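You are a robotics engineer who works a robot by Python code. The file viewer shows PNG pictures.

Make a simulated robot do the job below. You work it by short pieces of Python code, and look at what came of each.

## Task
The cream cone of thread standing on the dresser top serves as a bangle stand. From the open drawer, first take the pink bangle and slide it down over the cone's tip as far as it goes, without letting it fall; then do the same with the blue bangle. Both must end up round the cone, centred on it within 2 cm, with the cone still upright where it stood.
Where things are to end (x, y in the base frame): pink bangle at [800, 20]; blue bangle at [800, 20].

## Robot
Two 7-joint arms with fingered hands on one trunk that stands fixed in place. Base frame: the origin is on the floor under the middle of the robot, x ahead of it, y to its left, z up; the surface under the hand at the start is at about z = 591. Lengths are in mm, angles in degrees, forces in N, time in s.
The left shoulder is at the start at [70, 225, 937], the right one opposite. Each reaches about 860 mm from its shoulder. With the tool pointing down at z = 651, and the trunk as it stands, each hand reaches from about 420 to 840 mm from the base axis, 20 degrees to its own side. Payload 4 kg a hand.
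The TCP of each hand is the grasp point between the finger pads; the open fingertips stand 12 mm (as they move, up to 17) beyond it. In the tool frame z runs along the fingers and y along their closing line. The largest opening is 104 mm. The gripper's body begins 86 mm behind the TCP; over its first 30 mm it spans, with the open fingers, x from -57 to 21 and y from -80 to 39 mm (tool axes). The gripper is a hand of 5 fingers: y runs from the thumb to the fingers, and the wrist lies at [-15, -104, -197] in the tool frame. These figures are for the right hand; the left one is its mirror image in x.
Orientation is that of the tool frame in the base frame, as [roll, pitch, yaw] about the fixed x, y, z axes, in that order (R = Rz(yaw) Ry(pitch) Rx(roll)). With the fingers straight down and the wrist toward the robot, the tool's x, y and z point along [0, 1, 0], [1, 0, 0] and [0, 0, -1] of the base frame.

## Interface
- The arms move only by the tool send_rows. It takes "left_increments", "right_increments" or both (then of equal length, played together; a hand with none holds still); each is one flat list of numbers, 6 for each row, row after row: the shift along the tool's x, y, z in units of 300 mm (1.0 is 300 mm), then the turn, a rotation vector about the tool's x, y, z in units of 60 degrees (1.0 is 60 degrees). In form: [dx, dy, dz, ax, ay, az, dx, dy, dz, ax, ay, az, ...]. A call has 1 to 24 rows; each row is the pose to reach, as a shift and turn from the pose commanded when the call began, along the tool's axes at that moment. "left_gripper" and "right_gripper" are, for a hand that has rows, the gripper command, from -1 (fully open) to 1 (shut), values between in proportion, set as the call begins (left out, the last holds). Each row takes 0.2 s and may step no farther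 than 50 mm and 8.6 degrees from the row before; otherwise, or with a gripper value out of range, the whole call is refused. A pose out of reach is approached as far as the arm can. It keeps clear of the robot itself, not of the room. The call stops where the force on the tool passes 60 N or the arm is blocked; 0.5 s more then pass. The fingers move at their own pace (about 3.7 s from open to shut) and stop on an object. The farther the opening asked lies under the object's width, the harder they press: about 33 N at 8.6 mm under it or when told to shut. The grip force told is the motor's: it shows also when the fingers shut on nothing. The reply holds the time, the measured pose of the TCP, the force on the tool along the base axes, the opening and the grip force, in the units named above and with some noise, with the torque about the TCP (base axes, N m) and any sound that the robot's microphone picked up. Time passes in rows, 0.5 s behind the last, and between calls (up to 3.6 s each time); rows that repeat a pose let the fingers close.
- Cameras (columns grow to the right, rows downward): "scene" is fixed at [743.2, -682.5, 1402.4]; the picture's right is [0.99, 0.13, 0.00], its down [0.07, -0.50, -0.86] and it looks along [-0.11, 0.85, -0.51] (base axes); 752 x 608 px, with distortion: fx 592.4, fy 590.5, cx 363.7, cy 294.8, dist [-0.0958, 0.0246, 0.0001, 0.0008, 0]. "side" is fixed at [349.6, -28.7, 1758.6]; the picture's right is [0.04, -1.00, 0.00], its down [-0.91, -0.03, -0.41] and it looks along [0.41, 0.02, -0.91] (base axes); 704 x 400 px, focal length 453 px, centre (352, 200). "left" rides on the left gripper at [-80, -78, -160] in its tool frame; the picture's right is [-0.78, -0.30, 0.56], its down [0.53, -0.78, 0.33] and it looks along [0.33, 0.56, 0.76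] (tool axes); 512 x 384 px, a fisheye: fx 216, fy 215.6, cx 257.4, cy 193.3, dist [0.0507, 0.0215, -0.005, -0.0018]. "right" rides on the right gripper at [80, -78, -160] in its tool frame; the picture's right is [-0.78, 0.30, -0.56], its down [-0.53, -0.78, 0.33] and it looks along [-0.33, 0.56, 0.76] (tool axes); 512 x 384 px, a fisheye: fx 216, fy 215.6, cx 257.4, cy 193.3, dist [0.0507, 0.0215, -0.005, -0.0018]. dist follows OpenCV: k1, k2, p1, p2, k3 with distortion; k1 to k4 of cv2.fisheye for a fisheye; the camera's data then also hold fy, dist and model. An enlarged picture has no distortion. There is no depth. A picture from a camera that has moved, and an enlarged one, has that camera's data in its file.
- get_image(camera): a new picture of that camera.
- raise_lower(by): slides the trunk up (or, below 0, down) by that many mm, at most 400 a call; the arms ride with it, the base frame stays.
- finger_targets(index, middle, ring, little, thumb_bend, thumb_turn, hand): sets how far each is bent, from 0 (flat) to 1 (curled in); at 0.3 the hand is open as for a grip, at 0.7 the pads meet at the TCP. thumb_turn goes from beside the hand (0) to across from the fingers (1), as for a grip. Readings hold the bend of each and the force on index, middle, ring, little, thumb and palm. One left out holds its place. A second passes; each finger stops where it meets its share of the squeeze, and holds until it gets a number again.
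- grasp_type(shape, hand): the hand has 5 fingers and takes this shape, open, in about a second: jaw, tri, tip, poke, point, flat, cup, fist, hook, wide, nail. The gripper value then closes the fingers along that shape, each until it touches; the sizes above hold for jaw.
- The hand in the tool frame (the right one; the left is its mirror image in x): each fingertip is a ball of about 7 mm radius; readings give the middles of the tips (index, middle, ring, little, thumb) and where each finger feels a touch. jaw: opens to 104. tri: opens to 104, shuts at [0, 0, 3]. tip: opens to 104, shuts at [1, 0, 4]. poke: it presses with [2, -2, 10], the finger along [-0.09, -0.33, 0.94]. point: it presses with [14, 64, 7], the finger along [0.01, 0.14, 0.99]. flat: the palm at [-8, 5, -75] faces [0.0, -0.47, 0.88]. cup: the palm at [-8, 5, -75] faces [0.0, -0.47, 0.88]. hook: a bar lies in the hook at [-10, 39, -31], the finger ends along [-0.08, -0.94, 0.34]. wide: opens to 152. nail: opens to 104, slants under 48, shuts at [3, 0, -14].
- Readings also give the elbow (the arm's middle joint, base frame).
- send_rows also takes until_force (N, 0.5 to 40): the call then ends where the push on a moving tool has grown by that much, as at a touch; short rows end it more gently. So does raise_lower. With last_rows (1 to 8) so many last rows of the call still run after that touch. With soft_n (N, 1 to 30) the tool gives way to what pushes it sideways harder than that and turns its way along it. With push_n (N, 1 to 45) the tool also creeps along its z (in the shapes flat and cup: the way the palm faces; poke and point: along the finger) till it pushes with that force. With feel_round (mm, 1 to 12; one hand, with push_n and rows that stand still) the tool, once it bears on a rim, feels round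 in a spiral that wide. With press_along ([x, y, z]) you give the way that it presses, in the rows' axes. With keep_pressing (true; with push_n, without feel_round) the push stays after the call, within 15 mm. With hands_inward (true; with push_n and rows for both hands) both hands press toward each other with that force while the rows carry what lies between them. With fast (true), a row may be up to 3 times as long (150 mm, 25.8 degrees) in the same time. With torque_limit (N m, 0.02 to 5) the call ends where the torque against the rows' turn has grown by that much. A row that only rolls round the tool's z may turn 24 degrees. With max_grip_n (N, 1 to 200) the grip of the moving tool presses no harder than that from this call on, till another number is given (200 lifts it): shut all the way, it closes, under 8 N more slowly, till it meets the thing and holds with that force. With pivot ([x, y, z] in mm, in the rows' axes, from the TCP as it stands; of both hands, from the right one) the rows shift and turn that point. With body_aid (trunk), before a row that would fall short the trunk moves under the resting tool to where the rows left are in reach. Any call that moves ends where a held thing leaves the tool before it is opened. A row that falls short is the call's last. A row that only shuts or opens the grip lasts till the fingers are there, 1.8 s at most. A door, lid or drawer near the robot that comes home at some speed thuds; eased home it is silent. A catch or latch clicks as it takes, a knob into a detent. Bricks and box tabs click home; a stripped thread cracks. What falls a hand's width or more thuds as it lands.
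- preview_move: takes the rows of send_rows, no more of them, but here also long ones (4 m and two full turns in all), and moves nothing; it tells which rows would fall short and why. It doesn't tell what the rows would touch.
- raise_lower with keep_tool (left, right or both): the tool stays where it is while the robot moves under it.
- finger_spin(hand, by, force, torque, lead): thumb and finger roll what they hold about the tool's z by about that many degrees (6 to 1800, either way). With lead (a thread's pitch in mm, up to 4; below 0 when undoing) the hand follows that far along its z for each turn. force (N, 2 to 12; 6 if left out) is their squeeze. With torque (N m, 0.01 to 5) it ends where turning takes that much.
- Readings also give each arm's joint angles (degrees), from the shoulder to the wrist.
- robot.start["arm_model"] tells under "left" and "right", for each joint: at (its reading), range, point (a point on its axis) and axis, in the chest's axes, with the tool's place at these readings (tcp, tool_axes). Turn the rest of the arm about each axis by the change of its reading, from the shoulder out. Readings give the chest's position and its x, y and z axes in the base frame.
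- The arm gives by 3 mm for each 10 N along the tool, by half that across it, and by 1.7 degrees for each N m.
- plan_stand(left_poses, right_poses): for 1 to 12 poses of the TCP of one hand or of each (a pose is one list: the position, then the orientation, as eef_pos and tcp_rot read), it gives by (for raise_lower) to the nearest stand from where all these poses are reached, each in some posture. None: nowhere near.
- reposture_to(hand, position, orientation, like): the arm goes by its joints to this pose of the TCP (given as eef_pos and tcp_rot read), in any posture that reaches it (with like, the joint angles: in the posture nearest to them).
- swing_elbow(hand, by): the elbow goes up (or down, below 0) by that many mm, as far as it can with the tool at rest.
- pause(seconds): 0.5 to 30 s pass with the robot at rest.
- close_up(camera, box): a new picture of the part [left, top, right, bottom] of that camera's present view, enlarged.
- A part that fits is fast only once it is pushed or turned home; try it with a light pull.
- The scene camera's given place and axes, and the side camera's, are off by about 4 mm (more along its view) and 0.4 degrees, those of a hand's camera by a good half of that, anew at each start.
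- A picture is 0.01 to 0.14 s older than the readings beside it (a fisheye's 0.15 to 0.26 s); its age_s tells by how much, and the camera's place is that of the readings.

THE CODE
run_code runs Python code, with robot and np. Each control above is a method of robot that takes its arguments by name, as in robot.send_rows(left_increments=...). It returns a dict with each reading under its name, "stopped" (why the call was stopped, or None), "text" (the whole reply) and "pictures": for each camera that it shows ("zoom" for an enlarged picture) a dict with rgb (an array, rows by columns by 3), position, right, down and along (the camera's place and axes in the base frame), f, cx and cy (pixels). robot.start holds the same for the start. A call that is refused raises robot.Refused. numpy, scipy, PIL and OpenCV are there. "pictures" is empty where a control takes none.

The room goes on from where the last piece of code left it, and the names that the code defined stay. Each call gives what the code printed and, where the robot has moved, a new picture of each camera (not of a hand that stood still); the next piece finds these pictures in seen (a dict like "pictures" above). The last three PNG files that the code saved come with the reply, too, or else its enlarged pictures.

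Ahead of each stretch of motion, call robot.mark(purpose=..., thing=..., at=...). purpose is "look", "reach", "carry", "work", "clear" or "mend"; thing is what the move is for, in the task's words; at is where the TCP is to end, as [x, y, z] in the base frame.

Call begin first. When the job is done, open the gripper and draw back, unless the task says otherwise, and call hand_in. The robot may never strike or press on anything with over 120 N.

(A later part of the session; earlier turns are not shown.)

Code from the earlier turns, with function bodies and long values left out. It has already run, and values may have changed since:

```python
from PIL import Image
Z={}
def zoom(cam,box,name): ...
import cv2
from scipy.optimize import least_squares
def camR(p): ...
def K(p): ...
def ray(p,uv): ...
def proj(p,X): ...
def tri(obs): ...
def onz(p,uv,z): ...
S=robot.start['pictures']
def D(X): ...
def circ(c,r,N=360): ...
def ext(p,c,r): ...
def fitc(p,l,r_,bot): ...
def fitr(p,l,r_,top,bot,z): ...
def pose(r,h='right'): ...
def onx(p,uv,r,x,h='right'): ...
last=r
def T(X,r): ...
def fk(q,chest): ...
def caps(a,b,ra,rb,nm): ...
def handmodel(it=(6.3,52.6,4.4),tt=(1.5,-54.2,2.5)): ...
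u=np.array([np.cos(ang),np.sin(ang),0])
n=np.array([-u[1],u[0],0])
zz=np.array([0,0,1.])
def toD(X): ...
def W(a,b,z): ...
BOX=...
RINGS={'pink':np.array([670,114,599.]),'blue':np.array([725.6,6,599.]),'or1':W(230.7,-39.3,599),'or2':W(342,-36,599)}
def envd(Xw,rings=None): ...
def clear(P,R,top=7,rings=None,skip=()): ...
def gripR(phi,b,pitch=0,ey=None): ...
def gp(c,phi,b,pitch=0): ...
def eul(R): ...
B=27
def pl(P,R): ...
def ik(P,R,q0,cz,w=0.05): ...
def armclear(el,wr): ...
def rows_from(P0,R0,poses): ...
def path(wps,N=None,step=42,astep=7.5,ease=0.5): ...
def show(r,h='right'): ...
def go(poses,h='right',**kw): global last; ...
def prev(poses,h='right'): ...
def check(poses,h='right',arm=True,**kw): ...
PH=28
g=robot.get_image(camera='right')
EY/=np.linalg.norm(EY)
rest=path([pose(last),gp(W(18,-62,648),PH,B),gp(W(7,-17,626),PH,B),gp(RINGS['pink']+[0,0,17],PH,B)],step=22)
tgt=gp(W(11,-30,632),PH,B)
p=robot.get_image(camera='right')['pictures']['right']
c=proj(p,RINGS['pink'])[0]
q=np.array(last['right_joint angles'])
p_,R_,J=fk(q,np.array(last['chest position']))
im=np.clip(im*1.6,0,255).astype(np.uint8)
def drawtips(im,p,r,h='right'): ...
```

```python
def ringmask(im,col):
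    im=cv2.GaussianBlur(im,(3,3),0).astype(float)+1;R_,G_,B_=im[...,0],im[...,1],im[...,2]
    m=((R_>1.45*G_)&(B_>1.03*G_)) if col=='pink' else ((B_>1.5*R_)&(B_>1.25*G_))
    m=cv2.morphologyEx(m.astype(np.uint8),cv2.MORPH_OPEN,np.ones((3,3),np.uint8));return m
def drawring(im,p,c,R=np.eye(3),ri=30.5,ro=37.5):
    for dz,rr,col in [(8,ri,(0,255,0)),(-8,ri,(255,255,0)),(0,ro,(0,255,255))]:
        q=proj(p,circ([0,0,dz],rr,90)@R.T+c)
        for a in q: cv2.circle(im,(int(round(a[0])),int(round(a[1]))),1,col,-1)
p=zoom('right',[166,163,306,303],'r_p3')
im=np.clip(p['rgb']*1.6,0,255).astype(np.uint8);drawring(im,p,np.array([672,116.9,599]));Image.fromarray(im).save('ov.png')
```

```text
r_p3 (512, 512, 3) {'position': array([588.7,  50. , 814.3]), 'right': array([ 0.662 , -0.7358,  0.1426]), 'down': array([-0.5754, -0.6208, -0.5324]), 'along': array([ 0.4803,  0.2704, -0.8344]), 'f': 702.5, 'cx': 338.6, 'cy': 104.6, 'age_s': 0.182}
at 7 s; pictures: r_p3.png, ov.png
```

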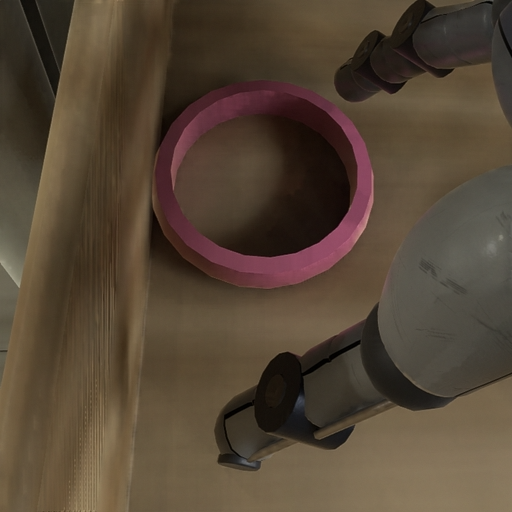

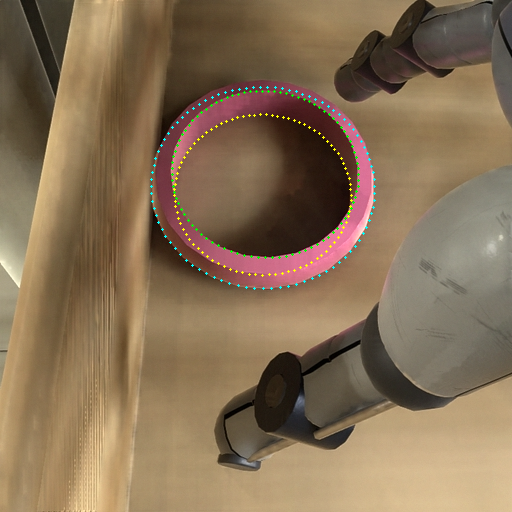

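```python
RINGS['pink']=np.array([671.3,115.3,599.])
tgt=gp(RINGS['pink']+[0,0,1.5],PH,B)
ps=path([pose(last),gp(RINGS['pink']+[0,0,21]-6*n+1.5*u,PH,B),gp(RINGS['pink']+[0,0,12],PH,B),tgt],step=5)
check(ps)
r=go(ps,until_force=3,max_grip_n=10);print(tgt[0],eul(tgt[1]))
p=zoom('right',[176,170,326,320],'r_p4')
```

```text
[ 10. -28. 633.] [(13.0, 'upfront', 'index'), (17.1, 'rail', 'middle'), (19.5, 'pink', 'index')] [ 61.   6. -58.  58.  63. -53.  22.] 0 (24.0, 'front')
[  9. -24. 632.] [(10.8, 'upfront', 'index'), (16.0, 'rail', 'middle'), (18.4, 'pink', 'index')] [ 61.   6. -58.  57.  63. -53.  22.] 0 (23.0, 'front')
[  7. -20. 630.] [(9.7, 'upfront', 'index'), (13.6, 'rail', 'index'), (16.8, 'pink', 'index')] [ 61.   5. -58.  55.  63. -52.  21.] 0 (23.0, 'front')
[  6. -16. 628.] [(8.8, 'upfront', 'palm'), (11.5, 'rail', 'index'), (15.0, 'pink', 'index')] [ 62.   4. -58.  54.  63. -52.  21.] 0 (22.0, 'front')
[  5. -13. 626.] [(8.0, 'upfront', 'palm'), (9.8, 'rail', 'index'), (13.1, 'pink', 'index')] [ 62.   3. -58.  53.  64. -52.  20.] 0 (21.0, 'front')
[  4.  -9. 624.] [(8.2, 'rail', 'index'), (8.3, 'upfront', 'palm'), (11.3, 'pink', 'index')] [ 62.   2. -58.  51.  64. -51.  20.] 0 (20.0, 'front')
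[  3.  -6. 621.] [(6.9, 'rail', 'index'), (9.7, 'upfront', 'palm'), (10.0, 'pink', 'index')] [ 62.   1. -58.  50.  64. -50.  19.] 0 (19.0, 'front')
[  2.  -3. 618.] [(6.7, 'rail', 'index'), (9.4, 'pink', 'index'), (11.2, 'upfront', 'palm')] [ 62.   0. -58.  48.  64. -50.  18.] 0 (18.0, 'front')
[  1.  -0. 614.] [(8.2, 'rail', 'index'), (9.3, 'pink', 'index'), (13.3, 'upfront', 'palm')] [ 62.  -0. -58.  46.  64. -49.  17.] 0 (16.0, 'front')
[  1.   1. 610.] [(8.5, 'pink', 'index'), (10.7, 'rail', 'palm'), (12.2, 'floor', 'index')] [ 62.  -1. -58.  45.  65. -49.  16.] 0 (13.0, 'front')
[  1.   1. 605.] [(7.6, 'pink', 'thumb'), (7.7, 'floor', 'index'), (13.7, 'wall', 'thumb')] [ 62.  -1. -58.  45.  65. -48.  16.] 0 (10.0, 'front')
[  1.   1. 602.] [(4.4, 'floor', 'index'), (7.2, 'pink', 'thumb'), (13.7, 'wall', 'thumb')] [ 61.  -1. -58.  44.  65. -48.  15.] 0 (8.0, 'front')
[  1.   1. 601.] [(3.0, 'floor', 'index'), (6.8, 'pink', 'thumb'), (13.7, 'wall', 'thumb')] [ 61.  -1. -58.  44.  65. -48.  15.] 0 (7.0, 'front')
stopped None t 9.8 chest [0.5, 0.5, 937.3]
right_eef_pos: [673.7, 110.7, 601.0]
right_tcp_rot: [-179.8, -27.2, 114.3]
right_contact_force: [-0.2, 0.0, 0.5]
right_moment: [0.0, -0.02, 0.02]
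right_gripper_width: 94.8
right_grip_force: 0.0
right_shape: fingers
right_bend: [0.35, 0.0, 0.0, 0.0, 0.32, 0.97]
right_finger forces: [0.0, 0.0, 0.1, 0.1, 0.1, 0.0]
right_fingertips: [[6.3, 52.6, 4.4], [-10.8, 106.1, -19.3], [-33.0, 96.3, -24.4], [-53.6, 75.7, -35.6], [1.0, -57.2, 1.4]]
right_joint angles: [61.4, -1.6, -56.8, 43.3, 65.1, -47.9, 14.1]
right_elbow: [362.8, -198.0, 789.5]
right joints allow a turn about the tool's z of: [60.0, -20.0]
[673.38930783 110.7323378  602.43164562] [-179.58355632  -26.97628088  114.24832993]
r_p4 (512, 512, 3) {'position': array([604.6,  76.4, 782.8]), 'right': array([ 0.6601, -0.7384,  0.138 ]), 'down': array([-0.5763, -0.6157, -0.5374]), 'along': array([ 0.4818,  0.2752, -0.8319]), 'f': 640.7, 'cx': 279.3, 'cy': 74.1, 'age_s': 0.162}
at 10 s; pictures: scene, right, side, r_p4.png
```

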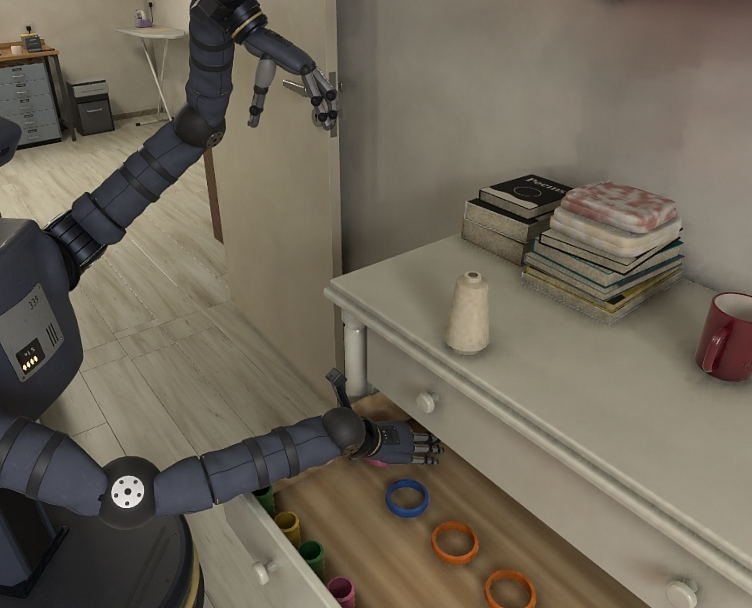

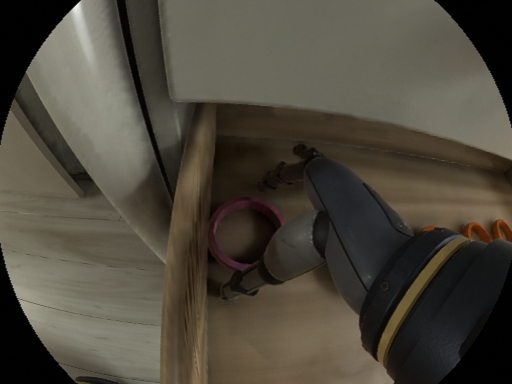

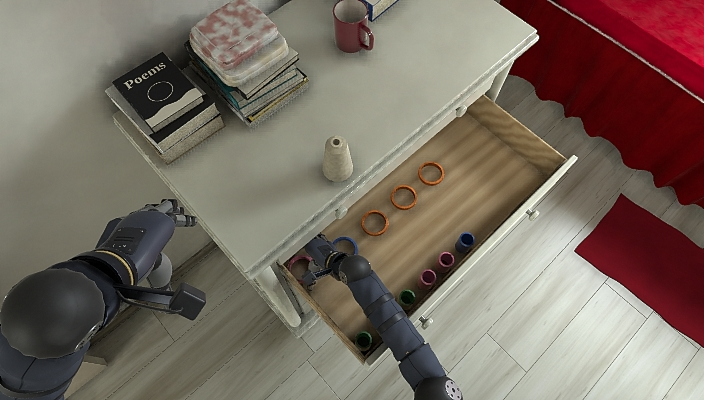

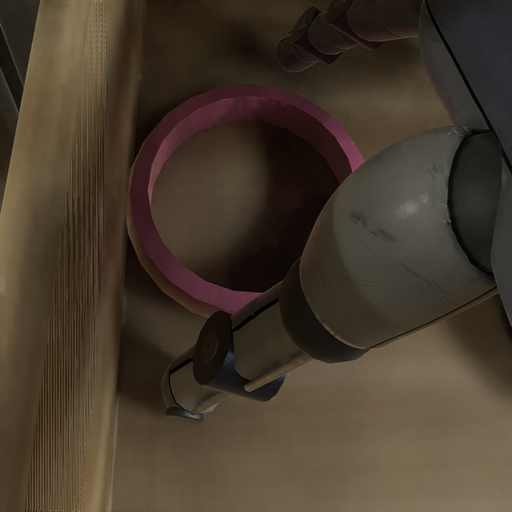

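```python
def fitpts(p,top,bot,x0,R=np.eye(3),ri=30.5,outer=()):
    def f(v):
        res=[]
        for pts,dz,rr in ((top,8,ri),(bot,-8,ri),(outer,0,37.3)):
            q=proj(p,circ([0,0,dz],rr,3000)@R.T+v)
            res+=[cv2.pointPolygonTest(q.astype(np.float32),(float(a[0]),float(a[1])),True) for a in pts]
        return res
    s=least_squares(f,x0,diff_step=1e-4);return s.x.round(1),np.round(s.fun,1)
c,e=fitpts(Z['r_p4'],[(148,198),(160,141),(200,106),(250,96),(300,110),(340,147),(158,238),(190,272),(240,292)],[(205,130),(255,121),(300,137),(330,168)],RINGS['pink']);print(c,e,T(c,last))
im=np.clip(Z['r_p4']['rgb']*2.0,0,255).astype(np.uint8);drawring(im,Z['r_p4'],c);drawtips(im,Z['r_p4'],last);Image.fromarray(im).save('ov.png')
```

```text
[671.  113.5 600.2] [ 1.2 -1.3 -1.  -0.2  0.5  0.2 -0.8  0.4  0.   2.   0.1 -0.3 -0.4] [ 2.9 -1.3  2.4]
at 10 s; pictures: ov.png
```

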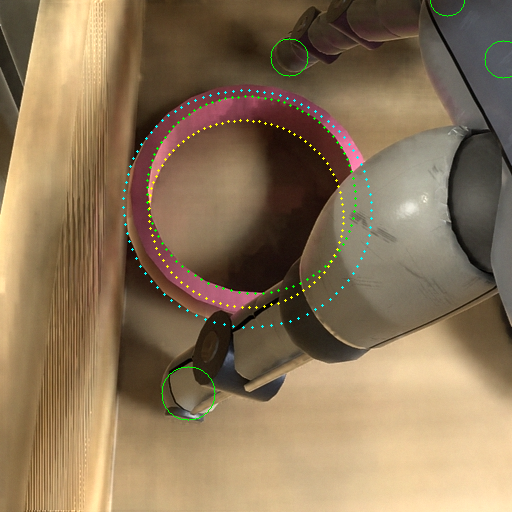

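```python
last=robot.finger_targets(hand='right',index=0.5,thumb_bend=0.5);show(last)
p=zoom('right',[176,170,326,320],'r_p5')
im=np.clip(p['rgb']*2.0,0,255).astype(np.uint8);drawring(im,p,c);drawtips(im,p,last);Image.fromarray(im).save('r_p5.png')
```

```text
stopped None t 11.1 chest [0.5, 0.5, 937.3]
right_eef_pos: [673.6, 110.8, 601.1]
right_tcp_rot: [-179.8, -27.2, 114.3]
right_contact_force: [0.2, 0.1, -0.6]
right_mean force: [0.09, -0.14, 0.17]
right_moment: [0.0, 0.03, -0.03]
right_gripper_width: 80.4
right_grip_force: 0.1
right_shape: fingers
right_bend: [0.45, 0.0, 0.0, 0.0, 0.33, 1.0]
right_finger forces: [0.1, 0.0, 0.0, 0.0, 0.1, 0.1]
right_fingertips: [[5.9, 37.9, 4.5], [-10.8, 106.1, -19.3], [-33.0, 96.3, -24.4], [-53.6, 75.7, -35.6], [1.4, -56.9, 1.8]]
right_joint angles: [61.4, -1.5, -56.8, 43.4, 65.1, -47.9, 14.2]
right_elbow: [362.8, -198.0, 789.5]
r_p5 (512, 512, 3) {'position': array([604.5,  76.5, 782.9]), 'right': array([ 0.6601, -0.7383,  0.1383]), 'down': array([-0.5762, -0.6159, -0.5373]), 'along': array([ 0.4818,  0.275 , -0.832 ]), 'f': 640.7, 'cx': 279.3, 'cy': 74.1, 'age_s': 0.167}
at 11 s; pictures: scene, right, side, r_p5.png
```

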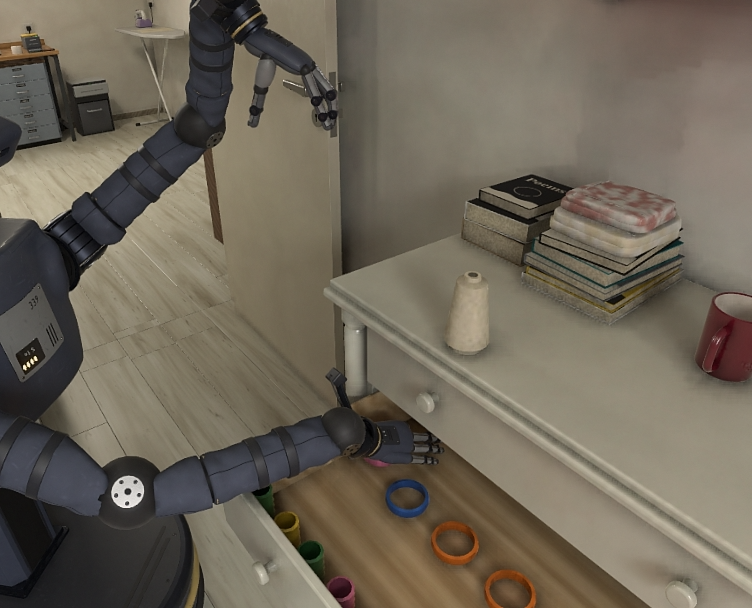

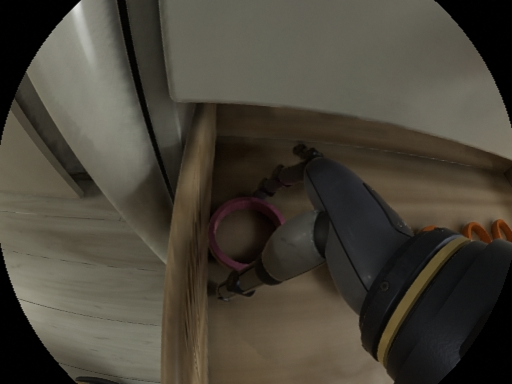

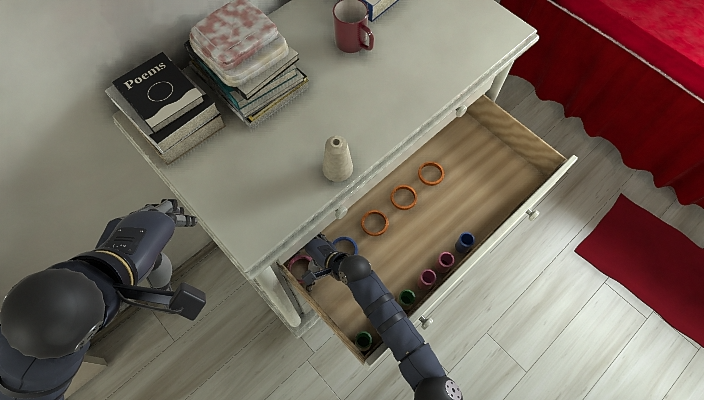

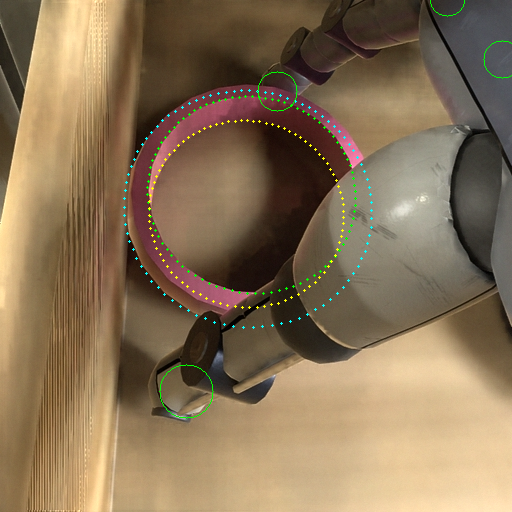

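```python
last=robot.pause(seconds=0.5);show(last)
p=zoom('right',[176,170,326,320],'r_p6')
im=np.clip(p['rgb']*2.0,0,255).astype(np.uint8);drawtips(im,p,last);Image.fromarray(im).save('r_p6.png')
```

```text
stopped None t 11.6 chest [0.5, 0.5, 937.3]
right_eef_pos: [673.6, 110.8, 601.1]
right_tcp_rot: [-179.8, -27.2, 114.3]
right_contact_force: [-0.2, -0.1, 0.0]
right_mean force: [-0.06, -0.12, 0.15]
right_moment: [0.02, 0.02, 0.01]
right_gripper_width: 79.5
right_grip_force: 0.0
right_shape: fingers
right_bend: [0.46, 0.0, 0.0, 0.0, 0.33, 0.97]
right_finger forces: [0.1, 0.0, 0.0, 0.0, 0.1, 0.0]
right_fingertips: [[5.6, 37.1, 5.1], [-10.8, 106.1, -19.3], [-33.0, 96.3, -24.4], [-53.6, 75.7, -35.6], [2.7, -56.6, 1.6]]
right_joint angles: [61.4, -1.5, -56.8, 43.3, 65.1, -47.9, 14.2]
right_elbow: [362.8, -198.0, 789.5]
r_p6 (512, 512, 3) {'position': array([604.5,  76.5, 782.9]), 'right': array([ 0.6601, -0.7383,  0.1383]), 'down': array([-0.5762, -0.6159, -0.5373]), 'along': array([ 0.4818,  0.2749, -0.832 ]), 'f': 640.7, 'cx': 279.3, 'cy': 74.1, 'age_s': 0.17}
at 12 s; pictures: scene, side, r_p6.png
```

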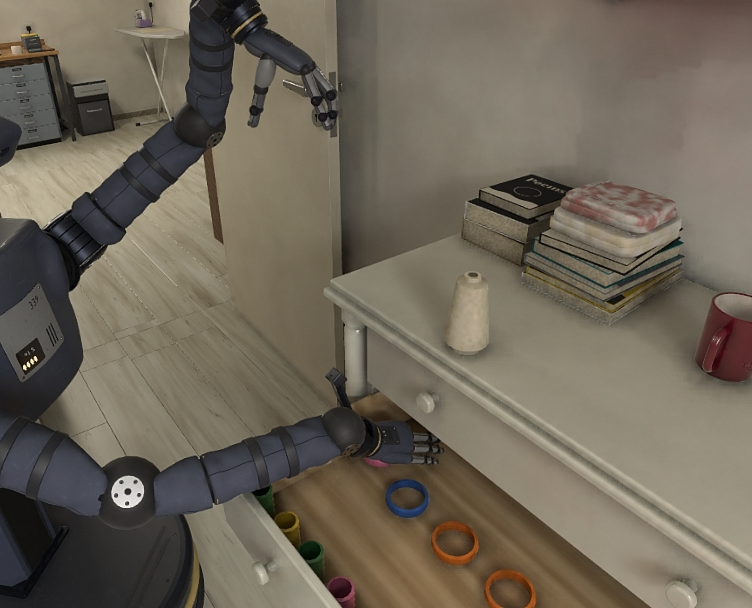

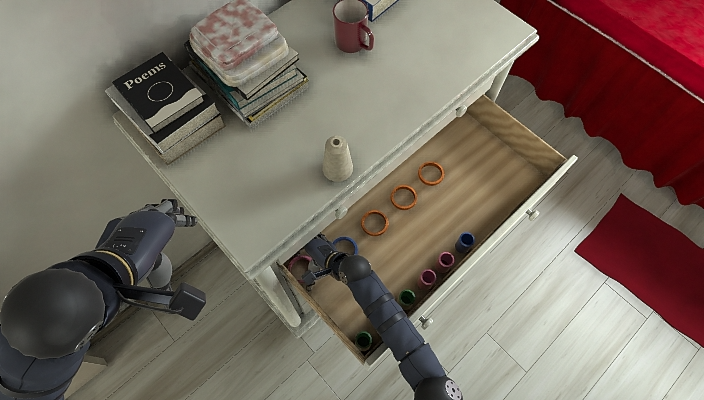

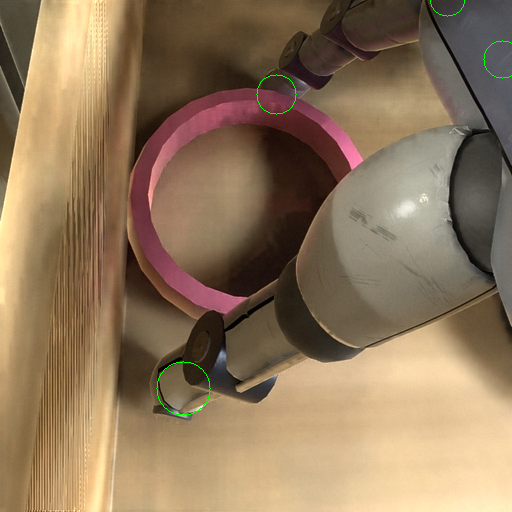

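```python
P,R=pose(last)
go([(P+[0,0,2.5],R)])
p=zoom('right',[176,170,326,320],'r_p7')
im=np.clip(p['rgb']*2.0,0,255).astype(np.uint8);drawtips(im,p,last);Image.fromarray(im).save('r_p7.png')
if last['right_finger forces'][4]<1:
    last=robot.finger_targets(hand='right',index=0.55,thumb_bend=0.55);show(last)
    p=zoom('right',[176,170,326,320],'r_p8')
    im=np.clip(p['rgb']*2.0,0,255).astype(np.uint8);drawtips(im,p,last);Image.fromarray(im).save('r_p8.png')
```

```text
stopped None t 12.4 chest [0.5, 0.4, 937.3]
right_eef_pos: [675.4, 110.0, 605.7]
right_tcp_rot: [-179.8, -27.2, 114.3]
right_contact_force: [-0.1, -0.2, -0.3]
right_moment: [0.0, 0.0, -0.01]
right_gripper_width: 79.1
right_grip_force: 0.0
right_shape: fingers
right_bend: [0.46, 0.0, 0.0, 0.0, 0.32, 0.97]
right_finger forces: [0.0, 0.1, 0.1, 0.1, 0.0, 0.0]
right_fingertips: [[5.6, 37.1, 5.1], [-10.8, 106.1, -19.3], [-33.0, 96.3, -24.4], [-53.6, 75.7, -35.6], [1.9, -56.6, 1.9]]
right_joint angles: [61.5, -1.3, -56.8, 43.9, 65.0, -48.3, 14.5]
right_elbow: [365.2, -200.0, 788.4]
right joints allow a turn about the tool's z of: [60.0, -20.0]
r_p7 (512, 512, 3) {'position': array([604.9,  76. , 785.3]), 'right': array([ 0.6608, -0.7379,  0.1374]), 'down': array([-0.5757, -0.6158, -0.538 ]), 'along': array([ 0.4815,  0.2764, -0.8317]), 'f': 640.7, 'cx': 279.3, 'cy': 74.1, 'age_s': 0.173}
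stopped None t 13.7 chest [0.5, 0.5, 937.3]
right_eef_pos: [675.4, 110.0, 605.6]
right_tcp_rot: [-179.8, -27.2, 114.3]
right_contact_force: [0.6, -0.9, -0.2]
right_mean force: [-0.03, 0.13, -0.14]
right_moment: [-0.02, 0.0, -0.03]
right_gripper_width: 66.8
right_grip_force: 0.4
right_shape: fingers
right_bend: [0.53, 0.0, 0.0, 0.0, 0.33, 0.97]
right_finger forces: [0.4, 0.0, 0.0, 0.0, 0.6, 0.0]
right_fingertips: [[6.4, 28.2, 4.9], [-10.8, 106.1, -19.3], [-33.0, 96.3, -24.4], [-53.6, 75.7, -35.6], [1.2, -53.3, 4.1]]
right_touch: [[4.4, 21.5, 3.7], -, -, -, [3.3, -45.3, -0.3]]
right_joint angles: [61.5, -1.3, -56.8, 43.8, 65.0, -48.3, 14.5]
right_elbow: [365.2, -200.0, 788.4]
r_p8 (512, 512, 3) {'position': array([605. ,  76. , 785.1]), 'right': array([ 0.6608, -0.7378,  0.1375]), 'down': array([-0.5757, -0.6158, -0.5379]), 'along': array([ 0.4815,  0.2763, -0.8318]), 'f': 640.7, 'cx': 279.3, 'cy': 74.1, 'age_s': 0.178}
at 14 s; pictures: scene, right, side, r_p7.png, r_p8.png
```

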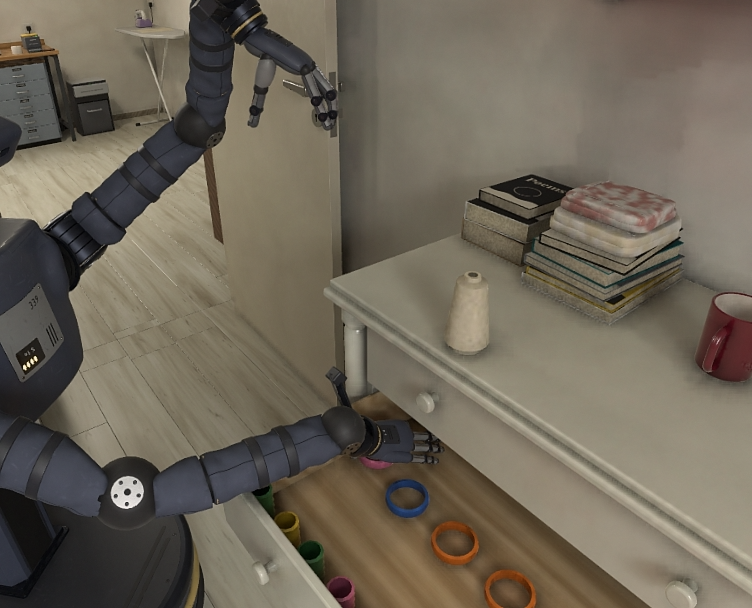

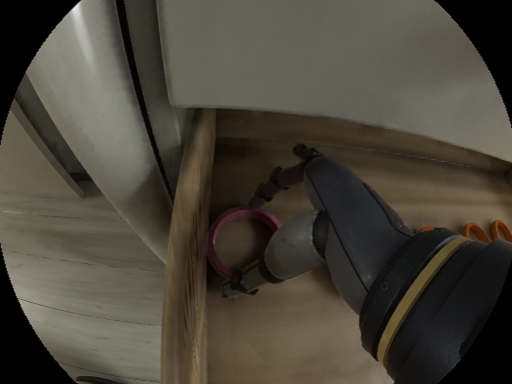

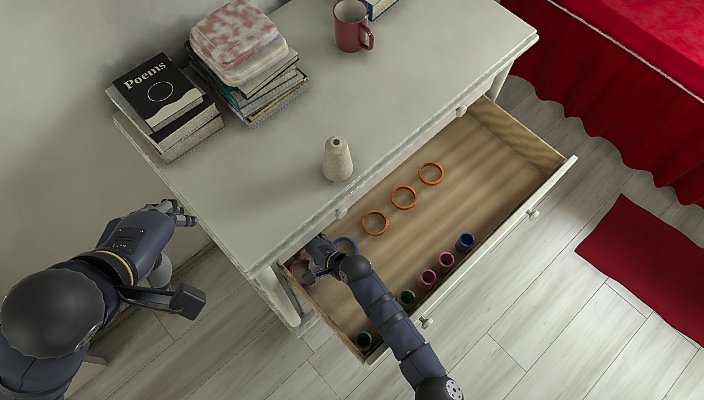

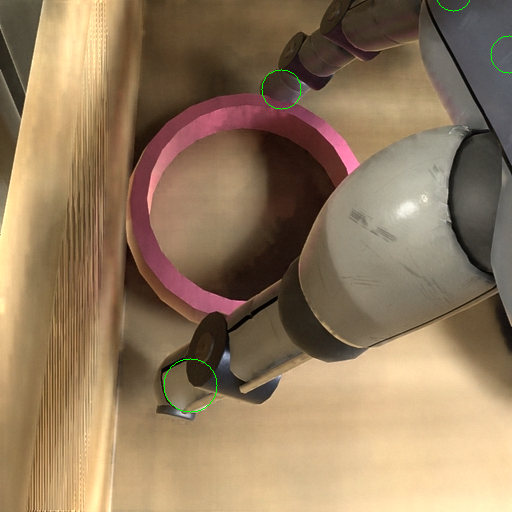

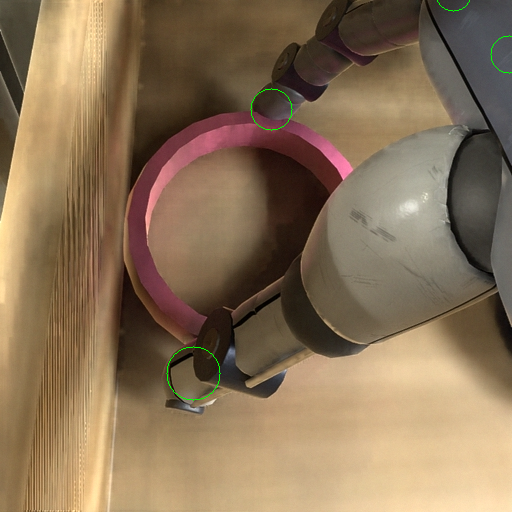

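```python
def bz(cam,box,name,g=2.0):
    r=robot.close_up(camera=cam,box=[int(v) for v in box]);p=r['pictures']['zoom'];Z[name]=p
    Image.fromarray(np.clip(p['rgb']*float(g),0,255).astype(np.uint8)).save(name+'.png');return p
bz('right',[230,175,290,235],'a1',2.5)
bz('right',[205,245,275,315],'a2',2.5)
bz('scene',[345,425,415,485],'a3',1.8)
c,e=fitpts(Z['r_p8'],[(143,222),(156,167),(196,131),(247,123),(296,138),(336,177),(152,266),(185,303)],[(200,157),(250,146),(296,162),(325,193)],RINGS['pink']);print(c,e,T(c,last))
```

```text
[665.8 109.6 596.8] [ 1.4 -1.7 -2.6  0.1  1.1  0.3 -0.5  0.3  3.3  0.3 -0.8 -0.7] [-0.8 -8.9  9.5]
at 14 s; pictures: a1.png, a2.png, a3.png
```

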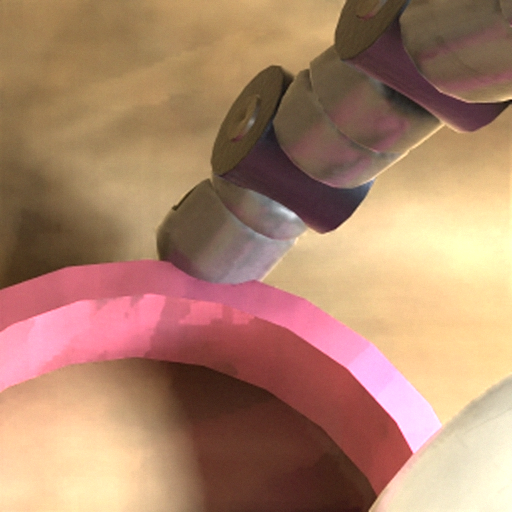

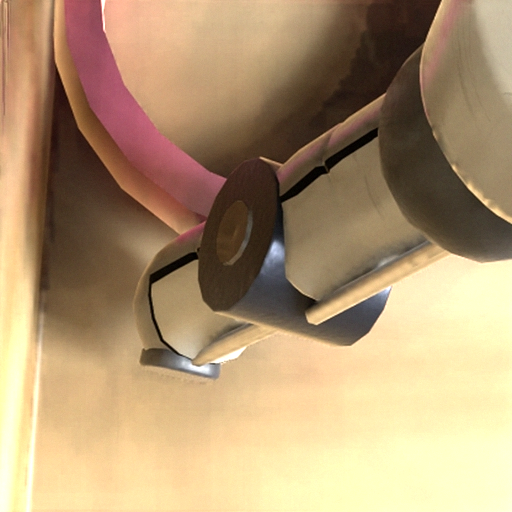

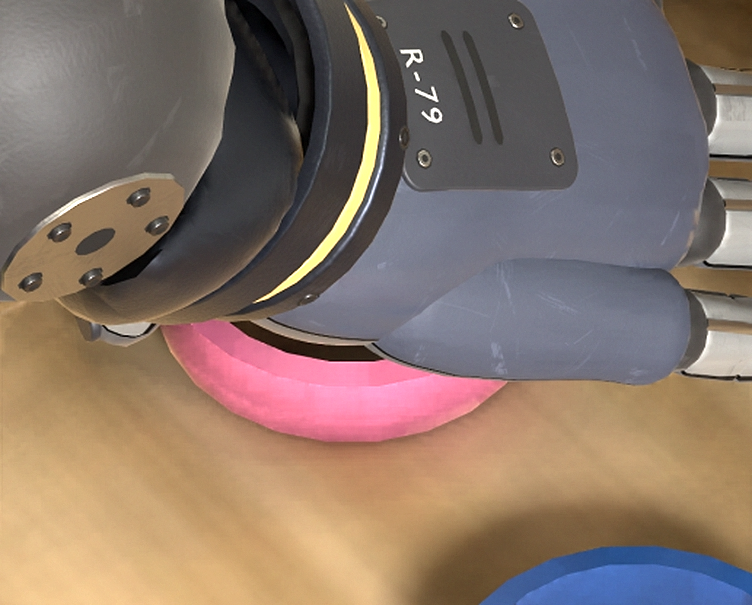

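```python
P,R=pose(last)
go([(P-[0,0,2.5],R)],until_force=4)
last=robot.finger_targets(hand='right',index=0.68,thumb_bend=0.68);show(last)
p=zoom('right',[176,170,326,320],'r_p9')
im=np.clip(p['rgb']*2.0,0,255).astype(np.uint8);drawtips(im,p,last);Image.fromarray(im).save('r_p9.png')
```

```text
stopped stopped in row 1 (right hand): the held thing left the tool; the commanded pose is now the measured one t 14.5 chest [0.5, 0.5, 937.3]
right_eef_pos: [674.7, 110.3, 603.2]
right_tcp_rot: [-179.8, -27.2, 114.3]
right_contact_force: [0.7, -0.2, 1.2]
right_moment: [0.01, -0.02, -0.03]
right_gripper_width: 66.9
right_grip_force: 0.0
right_shape: fingers
right_bend: [0.55, 0.0, 0.0, 0.0, 0.33, 1.0]
right_finger forces: [0.2, 0.0, 0.0, 0.0, 0.1, 0.1]
right_fingertips: [[5.2, 27.4, 4.3], [-10.8, 106.1, -19.3], [-33.0, 96.3, -24.4], [-53.6, 75.7, -35.6], [1.4, -55.2, 2.7]]
right_joint angles: [61.5, -1.7, -56.7, 43.1, 65.1, -48.0, 14.0]
right_elbow: [365.4, -198.1, 789.2]
right joints allow a turn about the tool's z of: [60.0, -20.0]
stopped in row 1 (right hand): the held thing left the tool; the commanded pose is now the measured one
stopped None t 15.7 chest [0.3, 0.5, 937.3]
right_eef_pos: [674.5, 110.2, 604.4]
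right_tcp_rot: [-179.8, -27.3, 114.3]
right_contact_force: [1.3, 1.1, 2.9]
right_mean force: [-0.02, -0.1, 1.31]
right_moment: [0.03, 0.0, 0.05]
right_gripper_width: 62.2
right_grip_force: 5.4
right_shape: fingers
right_bend: [0.49, 0.0, 0.0, 0.0, 0.33, 1.0]
right_finger forces: [5.5, 0.0, 0.0, 0.0, 5.0, 0.0]
right_fingertips: [[8.6, 31.1, 6.4], [-10.8, 106.1, -19.3], [-33.0, 96.3, -24.4], [-53.6, 75.7, -35.6], [2.8, -45.3, 5.0]]
right_touch: [[8.8, 26.9, 6.0], -, -, -, [3.6, -38.3, 1.3]]
right_joint angles: [61.5, -1.6, -56.7, 43.2, 65.1, -48.0, 14.0]
right_elbow: [365.4, -198.1, 789.2]
r_p9 (512, 512, 3) {'position': array([605.6,  77.1, 781.8]), 'right': array([ 0.6608, -0.738 ,  0.1374]), 'down': array([-0.575 , -0.6151, -0.5395]), 'along': array([ 0.4826,  0.2775, -0.8307]), 'f': 640.7, 'cx': 279.3, 'cy': 74.1, 'age_s': 0.184}
at 16 s; pictures: scene, right, side, r_p9.png
```

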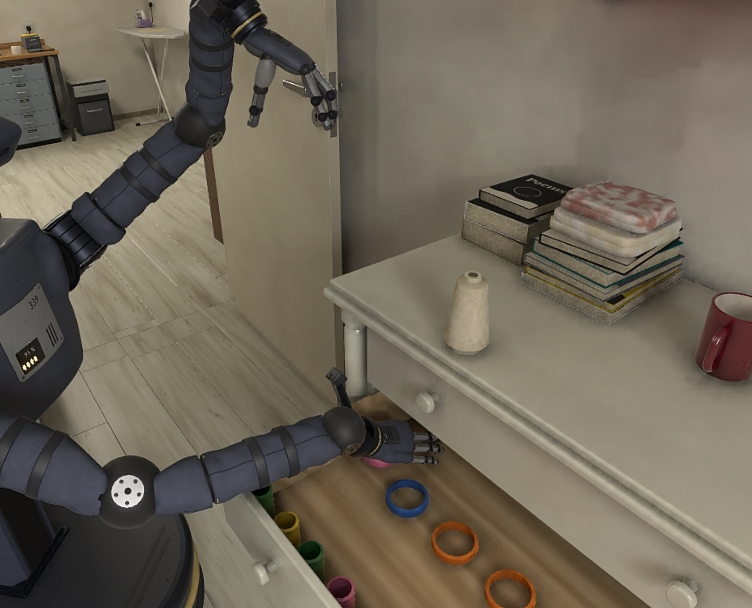

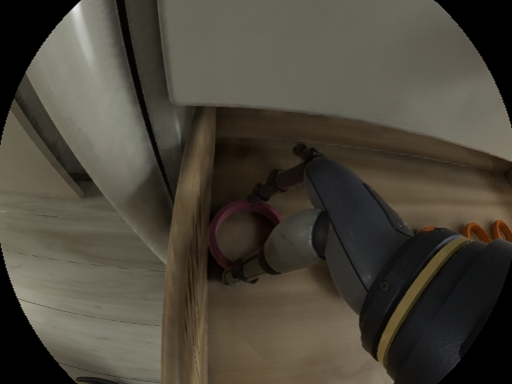

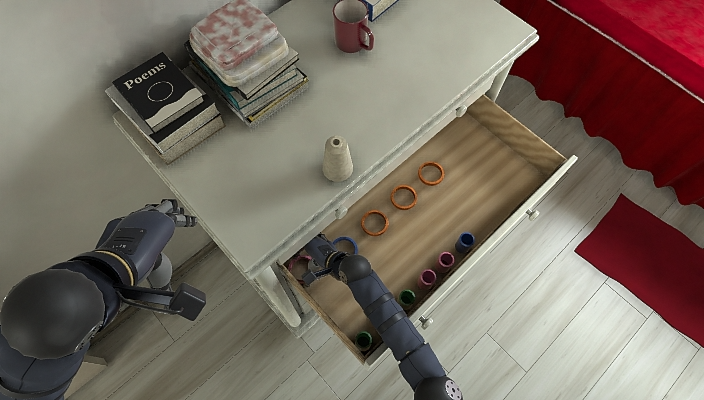

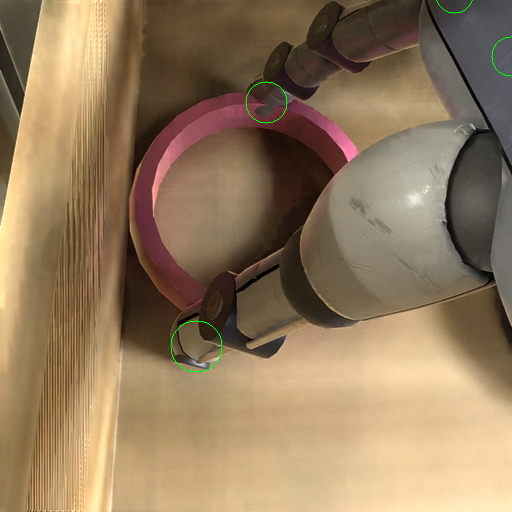

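```python
bz('right',[225,175,285,235],'a1',2.5)
c,e=fitpts(Z['r_p9'],[(152,203),(163,148),(203,112),(300,116),(340,152),(161,243),(192,277)],[(207,137),(255,127),(300,141),(330,172)],RINGS['pink']);print(c,e,T(c,last))
HM,HN=handmodel((8.6,31.1,6.4),(2.8,-45.3,5))
P,R=pose(last)
def sh(a,b,z):return (P+a*u+b*n+z*zz,R)
wp=[(P,R),sh(3,-3,9),sh(10,-30,26),sh(18,-70,48),sh(25,-120,100),gp(W(35,-160,780),22,B)]
ps=path(wp,step=25);check(ps,rings=['blue','or1'])
```

```text
[672.3 113.4 596.5] [ 1.6 -1.4 -1.6  0.7  0.6 -0.9  0.2  2.4  0.1 -1.2 -0.3] [-0.2 -0.7  8.8]
[  6.  -2. 612.] [(11.1, 'rail', 'index'), (13.1, 'floor', 'thumb'), (16.2, 'upfront', 'palm')] [ 62.   0. -57.  46.  65. -49.  16.] 0 (13.0, 'front')
[ 10. -20. 624.] [(14.8, 'upfront', 'palm'), (17.1, 'rail', 'index'), (22.9, 'wall', 'thumb')] [ 61.   4. -57.  54.  63. -52.  20.] 0 (17.0, 'front')
[ 14. -39. 634.] [(21.7, 'upfront', 'index'), (22.1, 'rail', 'middle'), (26.8, 'wall', 'thumb')] [ 60.   8. -57.  61.  63. -54.  23.] 0 (21.0, 'front')
[ 18. -58. 643.] [(24.2, 'rail', 'middle'), (29.0, 'upfront', 'middle'), (30.6, 'wall', 'thumb')] [ 59.  12. -56.  67.  62. -56.  25.] 0 (28.0, 'front')
[ 21. -75. 655.] [(27.8, 'rail', 'middle'), (28.0, 'upfront', 'middle'), (33.7, 'wall', 'thumb')] [ 58.  15. -56.  73.  63. -58.  27.] 0 (38.0, 'front')
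[ 23. -91. 670.] [(28.2, 'upfront', 'middle'), (30.1, 'rail', 'middle'), (35.9, 'wall', 'thumb')] [ 58.  18. -55.  78.  63. -60.  29.] 0 (51.0, 'front')
[  25. -106.  686.] [(28.1, 'upfront', 'middle'), (33.6, 'rail', 'middle'), (37.8, 'wall', 'thumb')] [ 58.  21. -54.  82.  63. -62.  31.] 0 (66.0, 'front')
[  27. -119.  703.] [(29.2, 'upfront', 'middle'), (39.7, 'wall', 'thumb'), (43.5, 'rail', 'middle')] [ 59.  23. -53.  86.  64. -64.  32.] 0 (82.0, 'front')
[  29. -131.  721.] [(38.0, 'upfront', 'middle'), (44.9, 'wall', 'thumb'), (46.2, 'knob', 'middle')] [ 60.  25. -53.  89.  65. -66.  35.] 0 (100.0, 'front')
[  31. -142.  740.] [(41.9, 'knob', 'middle'), (50.2, 'upfront', 'middle'), (55.0, 'wall', 'thumb')] [ 61.  27. -52.  92.  65. -68.  38.] 0 (118.0, 'front')
[  33. -152.  759.] [(39.6, 'knob', 'middle'), (61.6, 'upfront', 'middle'), (68.7, 'wall', 'thumb')] [ 62.  28. -51.  95.  65. -70.  41.] 0 (137.0, 'front')
[  34. -158.  774.] [(41.8, 'knob', 'middle'), (69.6, 'upfront', 'middle'), (80.6, 'wall', 'thumb')] [ 63.  29. -50.  97.  65. -72.  44.] 0 (150.0, 'front')
[  35. -160.  780.] [(44.1, 'knob', 'middle'), (72.5, 'upfront', 'middle'), (81.3, 'mould', 'middle')] [ 63.  29. -50.  98.  64. -73.  45.] 0 (156.0, 'front')
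at 16 s; pictures: a1.png
```

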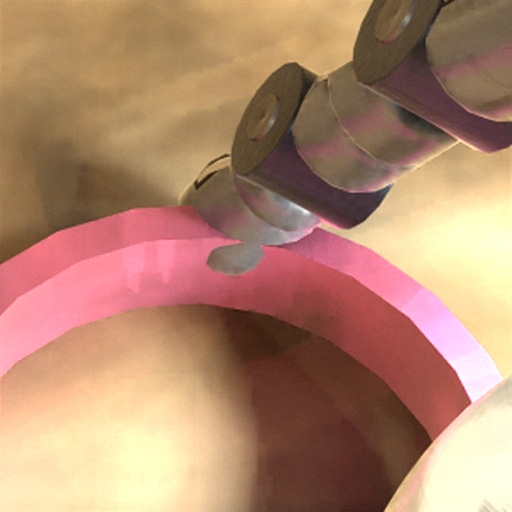

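```python
robot.mark(purpose='carry',thing='pink bangle',at=[797,18,950])
go(path([(P,R),sh(3,-3,8),sh(10,-30,24)],step=12),max_grip_n=3)
p=bz('right',[176,170,326,320],'r_p10')
bz('right',[225,175,285,235],'a1',2.5);
```

```text
stopped None t 17.2 chest [0.5, 0.4, 937.3]
right_eef_pos: [660.6, 83.2, 627.7]
right_tcp_rot: [-179.8, -27.2, 114.3]
right_contact_force: [0.4, -0.5, 0.0]
right_moment: [0.0, 0.03, 0.02]
right_gripper_width: 62.7
right_grip_force: 3.3
right_shape: fingers
right_bend: [0.48, 0.0, 0.0, 0.0, 0.33, 0.98]
right_finger forces: [3.3, 0.0, 0.1, 0.0, 3.2, 0.0]
right_fingertips: [[8.4, 32.1, 6.7], [-10.7, 108.6, -21.4], [-33.0, 96.3, -24.4], [-53.6, 75.7, -35.6], [2.8, -45.3, 5.0]]
right_touch: [[7.1, 28.3, 5.1], -, -, -, [4.5, -38.5, 1.3]]
right_joint angles: [59.9, 6.0, -56.6, 57.1, 62.8, -52.7, 20.8]
right_elbow: [362.8, -242.8, 781.2]
right joints allow a turn about the tool's z of: [80.0, -40.0]
at 17 s; pictures: scene, right, side, r_p10.png, a1.png
```

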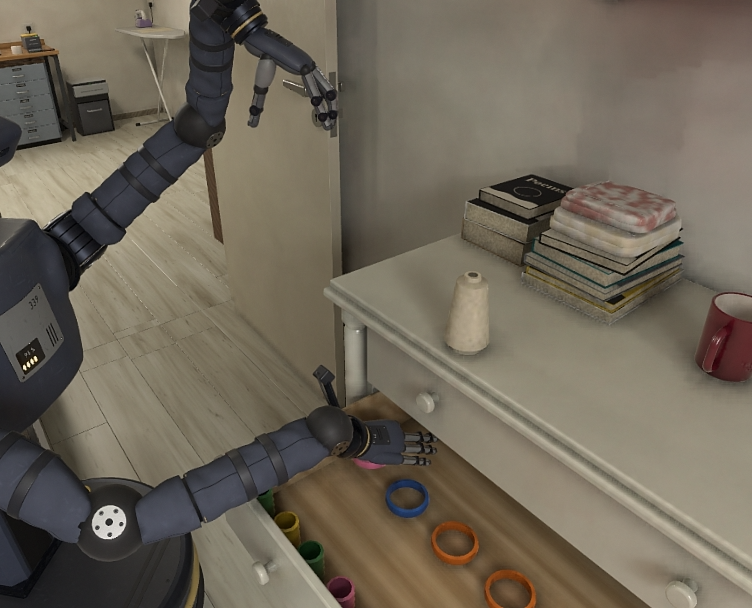

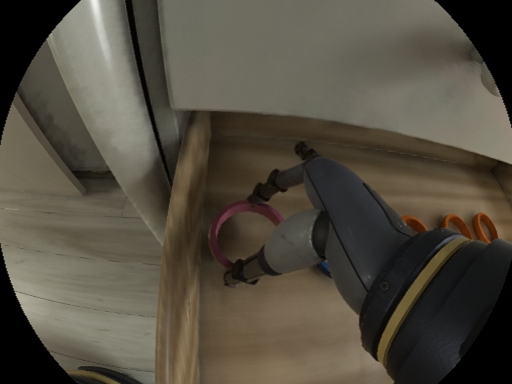

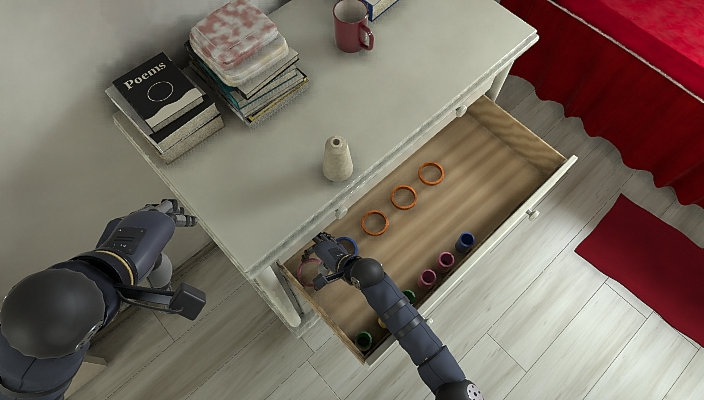

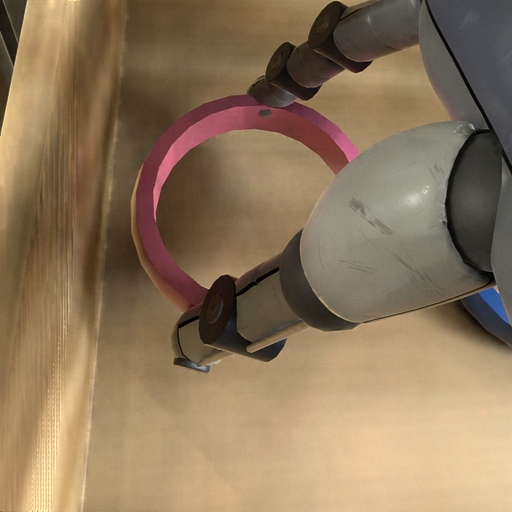

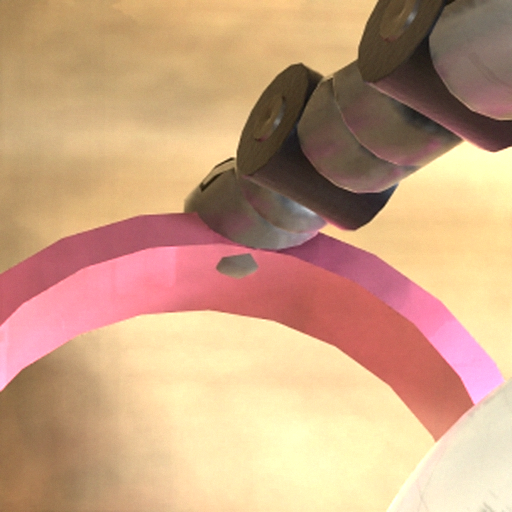

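```python
print('door foot',onz(S['scene'],(237,305),0).round(),onz(S['scene'],(333,402),0).round())
P,R=pose(last)
wp=[(P,R),sh(8,-40,24),sh(15,-90,76),gp(W(38,-152,775),17,B),gp(W(70,-145,858),2,B)]
ps=path(wp,step=30,astep=5);check(ps,rings=['blue','or1'])
go(ps)
p=bz('right',[176,170,326,320],'r_p11',1.5)
```

```text
door foot [-128. 1519.    0.] [423. 917.   0.]
[ 14. -40. 632.] [(23.9, 'upfront', 'index'), (24.4, 'rail', 'middle'), (25.1, 'blue', 'little')] [ 59.   9. -57.  62.  62. -54.  23.] 0 (20.0, 'front')
[ 19. -63. 647.] [(25.9, 'rail', 'middle'), (29.2, 'upfront', 'middle'), (31.3, 'wall', 'thumb')] [ 58.  13. -56.  69.  62. -57.  26.] 0 (30.0, 'front')
[ 22. -85. 664.] [(27.9, 'upfront', 'middle'), (28.2, 'rail', 'middle'), (34.4, 'wall', 'thumb')] [ 58.  17. -55.  76.  62. -59.  29.] 0 (45.0, 'front')
[  24. -104.  684.] [(27.6, 'upfront', 'middle'), (32.8, 'rail', 'middle'), (36.6, 'wall', 'thumb')] [ 58.  20. -54.  82.  63. -62.  31.] 0 (64.0, 'front')
[  27. -121.  706.] [(29.4, 'upfront', 'middle'), (39.9, 'wall', 'thumb'), (45.1, 'rail', 'middle')] [ 59.  23. -53.  86.  64. -64.  33.] 0 (85.0, 'front')
[  31. -135.  730.] [(42.8, 'knob', 'middle'), (43.9, 'upfront', 'middle'), (48.7, 'wall', 'thumb')] [ 60.  26. -52.  91.  63. -67.  38.] 0 (108.0, 'front')
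[  34. -146.  755.] [(39.3, 'knob', 'middle'), (60.2, 'upfront', 'middle'), (64.6, 'wall', 'thumb')] [ 61.  28. -51.  96.  61. -71.  46.] 0 (132.0, 'front')
[  39. -153.  780.] [(43.6, 'knob', 'middle'), (72.6, 'upfront', 'middle'), (81.1, 'mould', 'middle')] [ 63.  28. -50.  99.  59. -74.  52.] 0 (154.0, 'front')
[  47. -155.  807.] [(51.6, 'knob', 'middle'), (68.3, 'mould', 'middle'), (80.6, 'upfront', 'middle')] [ 66.  28. -49. 100.  58. -78.  57.] 0 (174.0, 'front')
[  58. -152.  833.] [(56.5, 'mould', 'middle'), (57.1, 'knob', 'middle'), (79.9, 'top', 'middle')] [ 69.  28. -48.  99.  56. -81.  62.] 0 (189.0, 'front')
[  66. -147.  851.] [(49.0, 'mould', 'middle'), (64.7, 'knob', 'middle'), (70.0, 'top', 'middle')] [ 71.  26. -48.  97.  55. -84.  64.] 0 (198.0, 'front')
[  70. -145.  858.] [(47.0, 'mould', 'middle'), (66.4, 'top', 'middle'), (68.8, 'knob', 'middle')] [ 72.  26. -48.  97.  55. -85.  65.] 0 (202.0, 'front')
stopped None t 20.1 chest [0.2, 0.6, 935.5]
right_eef_pos: [617.8, -43.9, 859.0]
right_tcp_rot: [-179.3, -27.2, 88.4]
right_contact_force: [-0.4, -0.4, -0.2]
right_moment: [0.03, -0.03, -0.01]
right_gripper_width: 62.8
right_grip_force: 3.7
right_shape: fingers
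right_bend: [0.48, 0.0, 0.0, 0.0, 0.33, 0.99]
right_finger forces: [3.2, 0.1, 0.0, 0.0, 3.2, 0.0]
right_fingertips: [[8.4, 32.1, 6.7], [-10.7, 108.6, -21.4], [-33.0, 96.3, -24.4], [-53.6, 75.7, -35.6], [2.8, -45.3, 5.0]]
right_touch: [[7.3, 28.7, 5.3], -, -, -, [3.5, -38.6, 1.5]]
right_joint angles: [72.7, 26.2, -48.2, 95.9, 55.3, -84.2, 64.7]
right_elbow: [364.2, -356.7, 858.8]
right joints allow a turn about the tool's z of: [120.0, -140.0]
at 20 s; pictures: scene, right, side, r_p11.png
```

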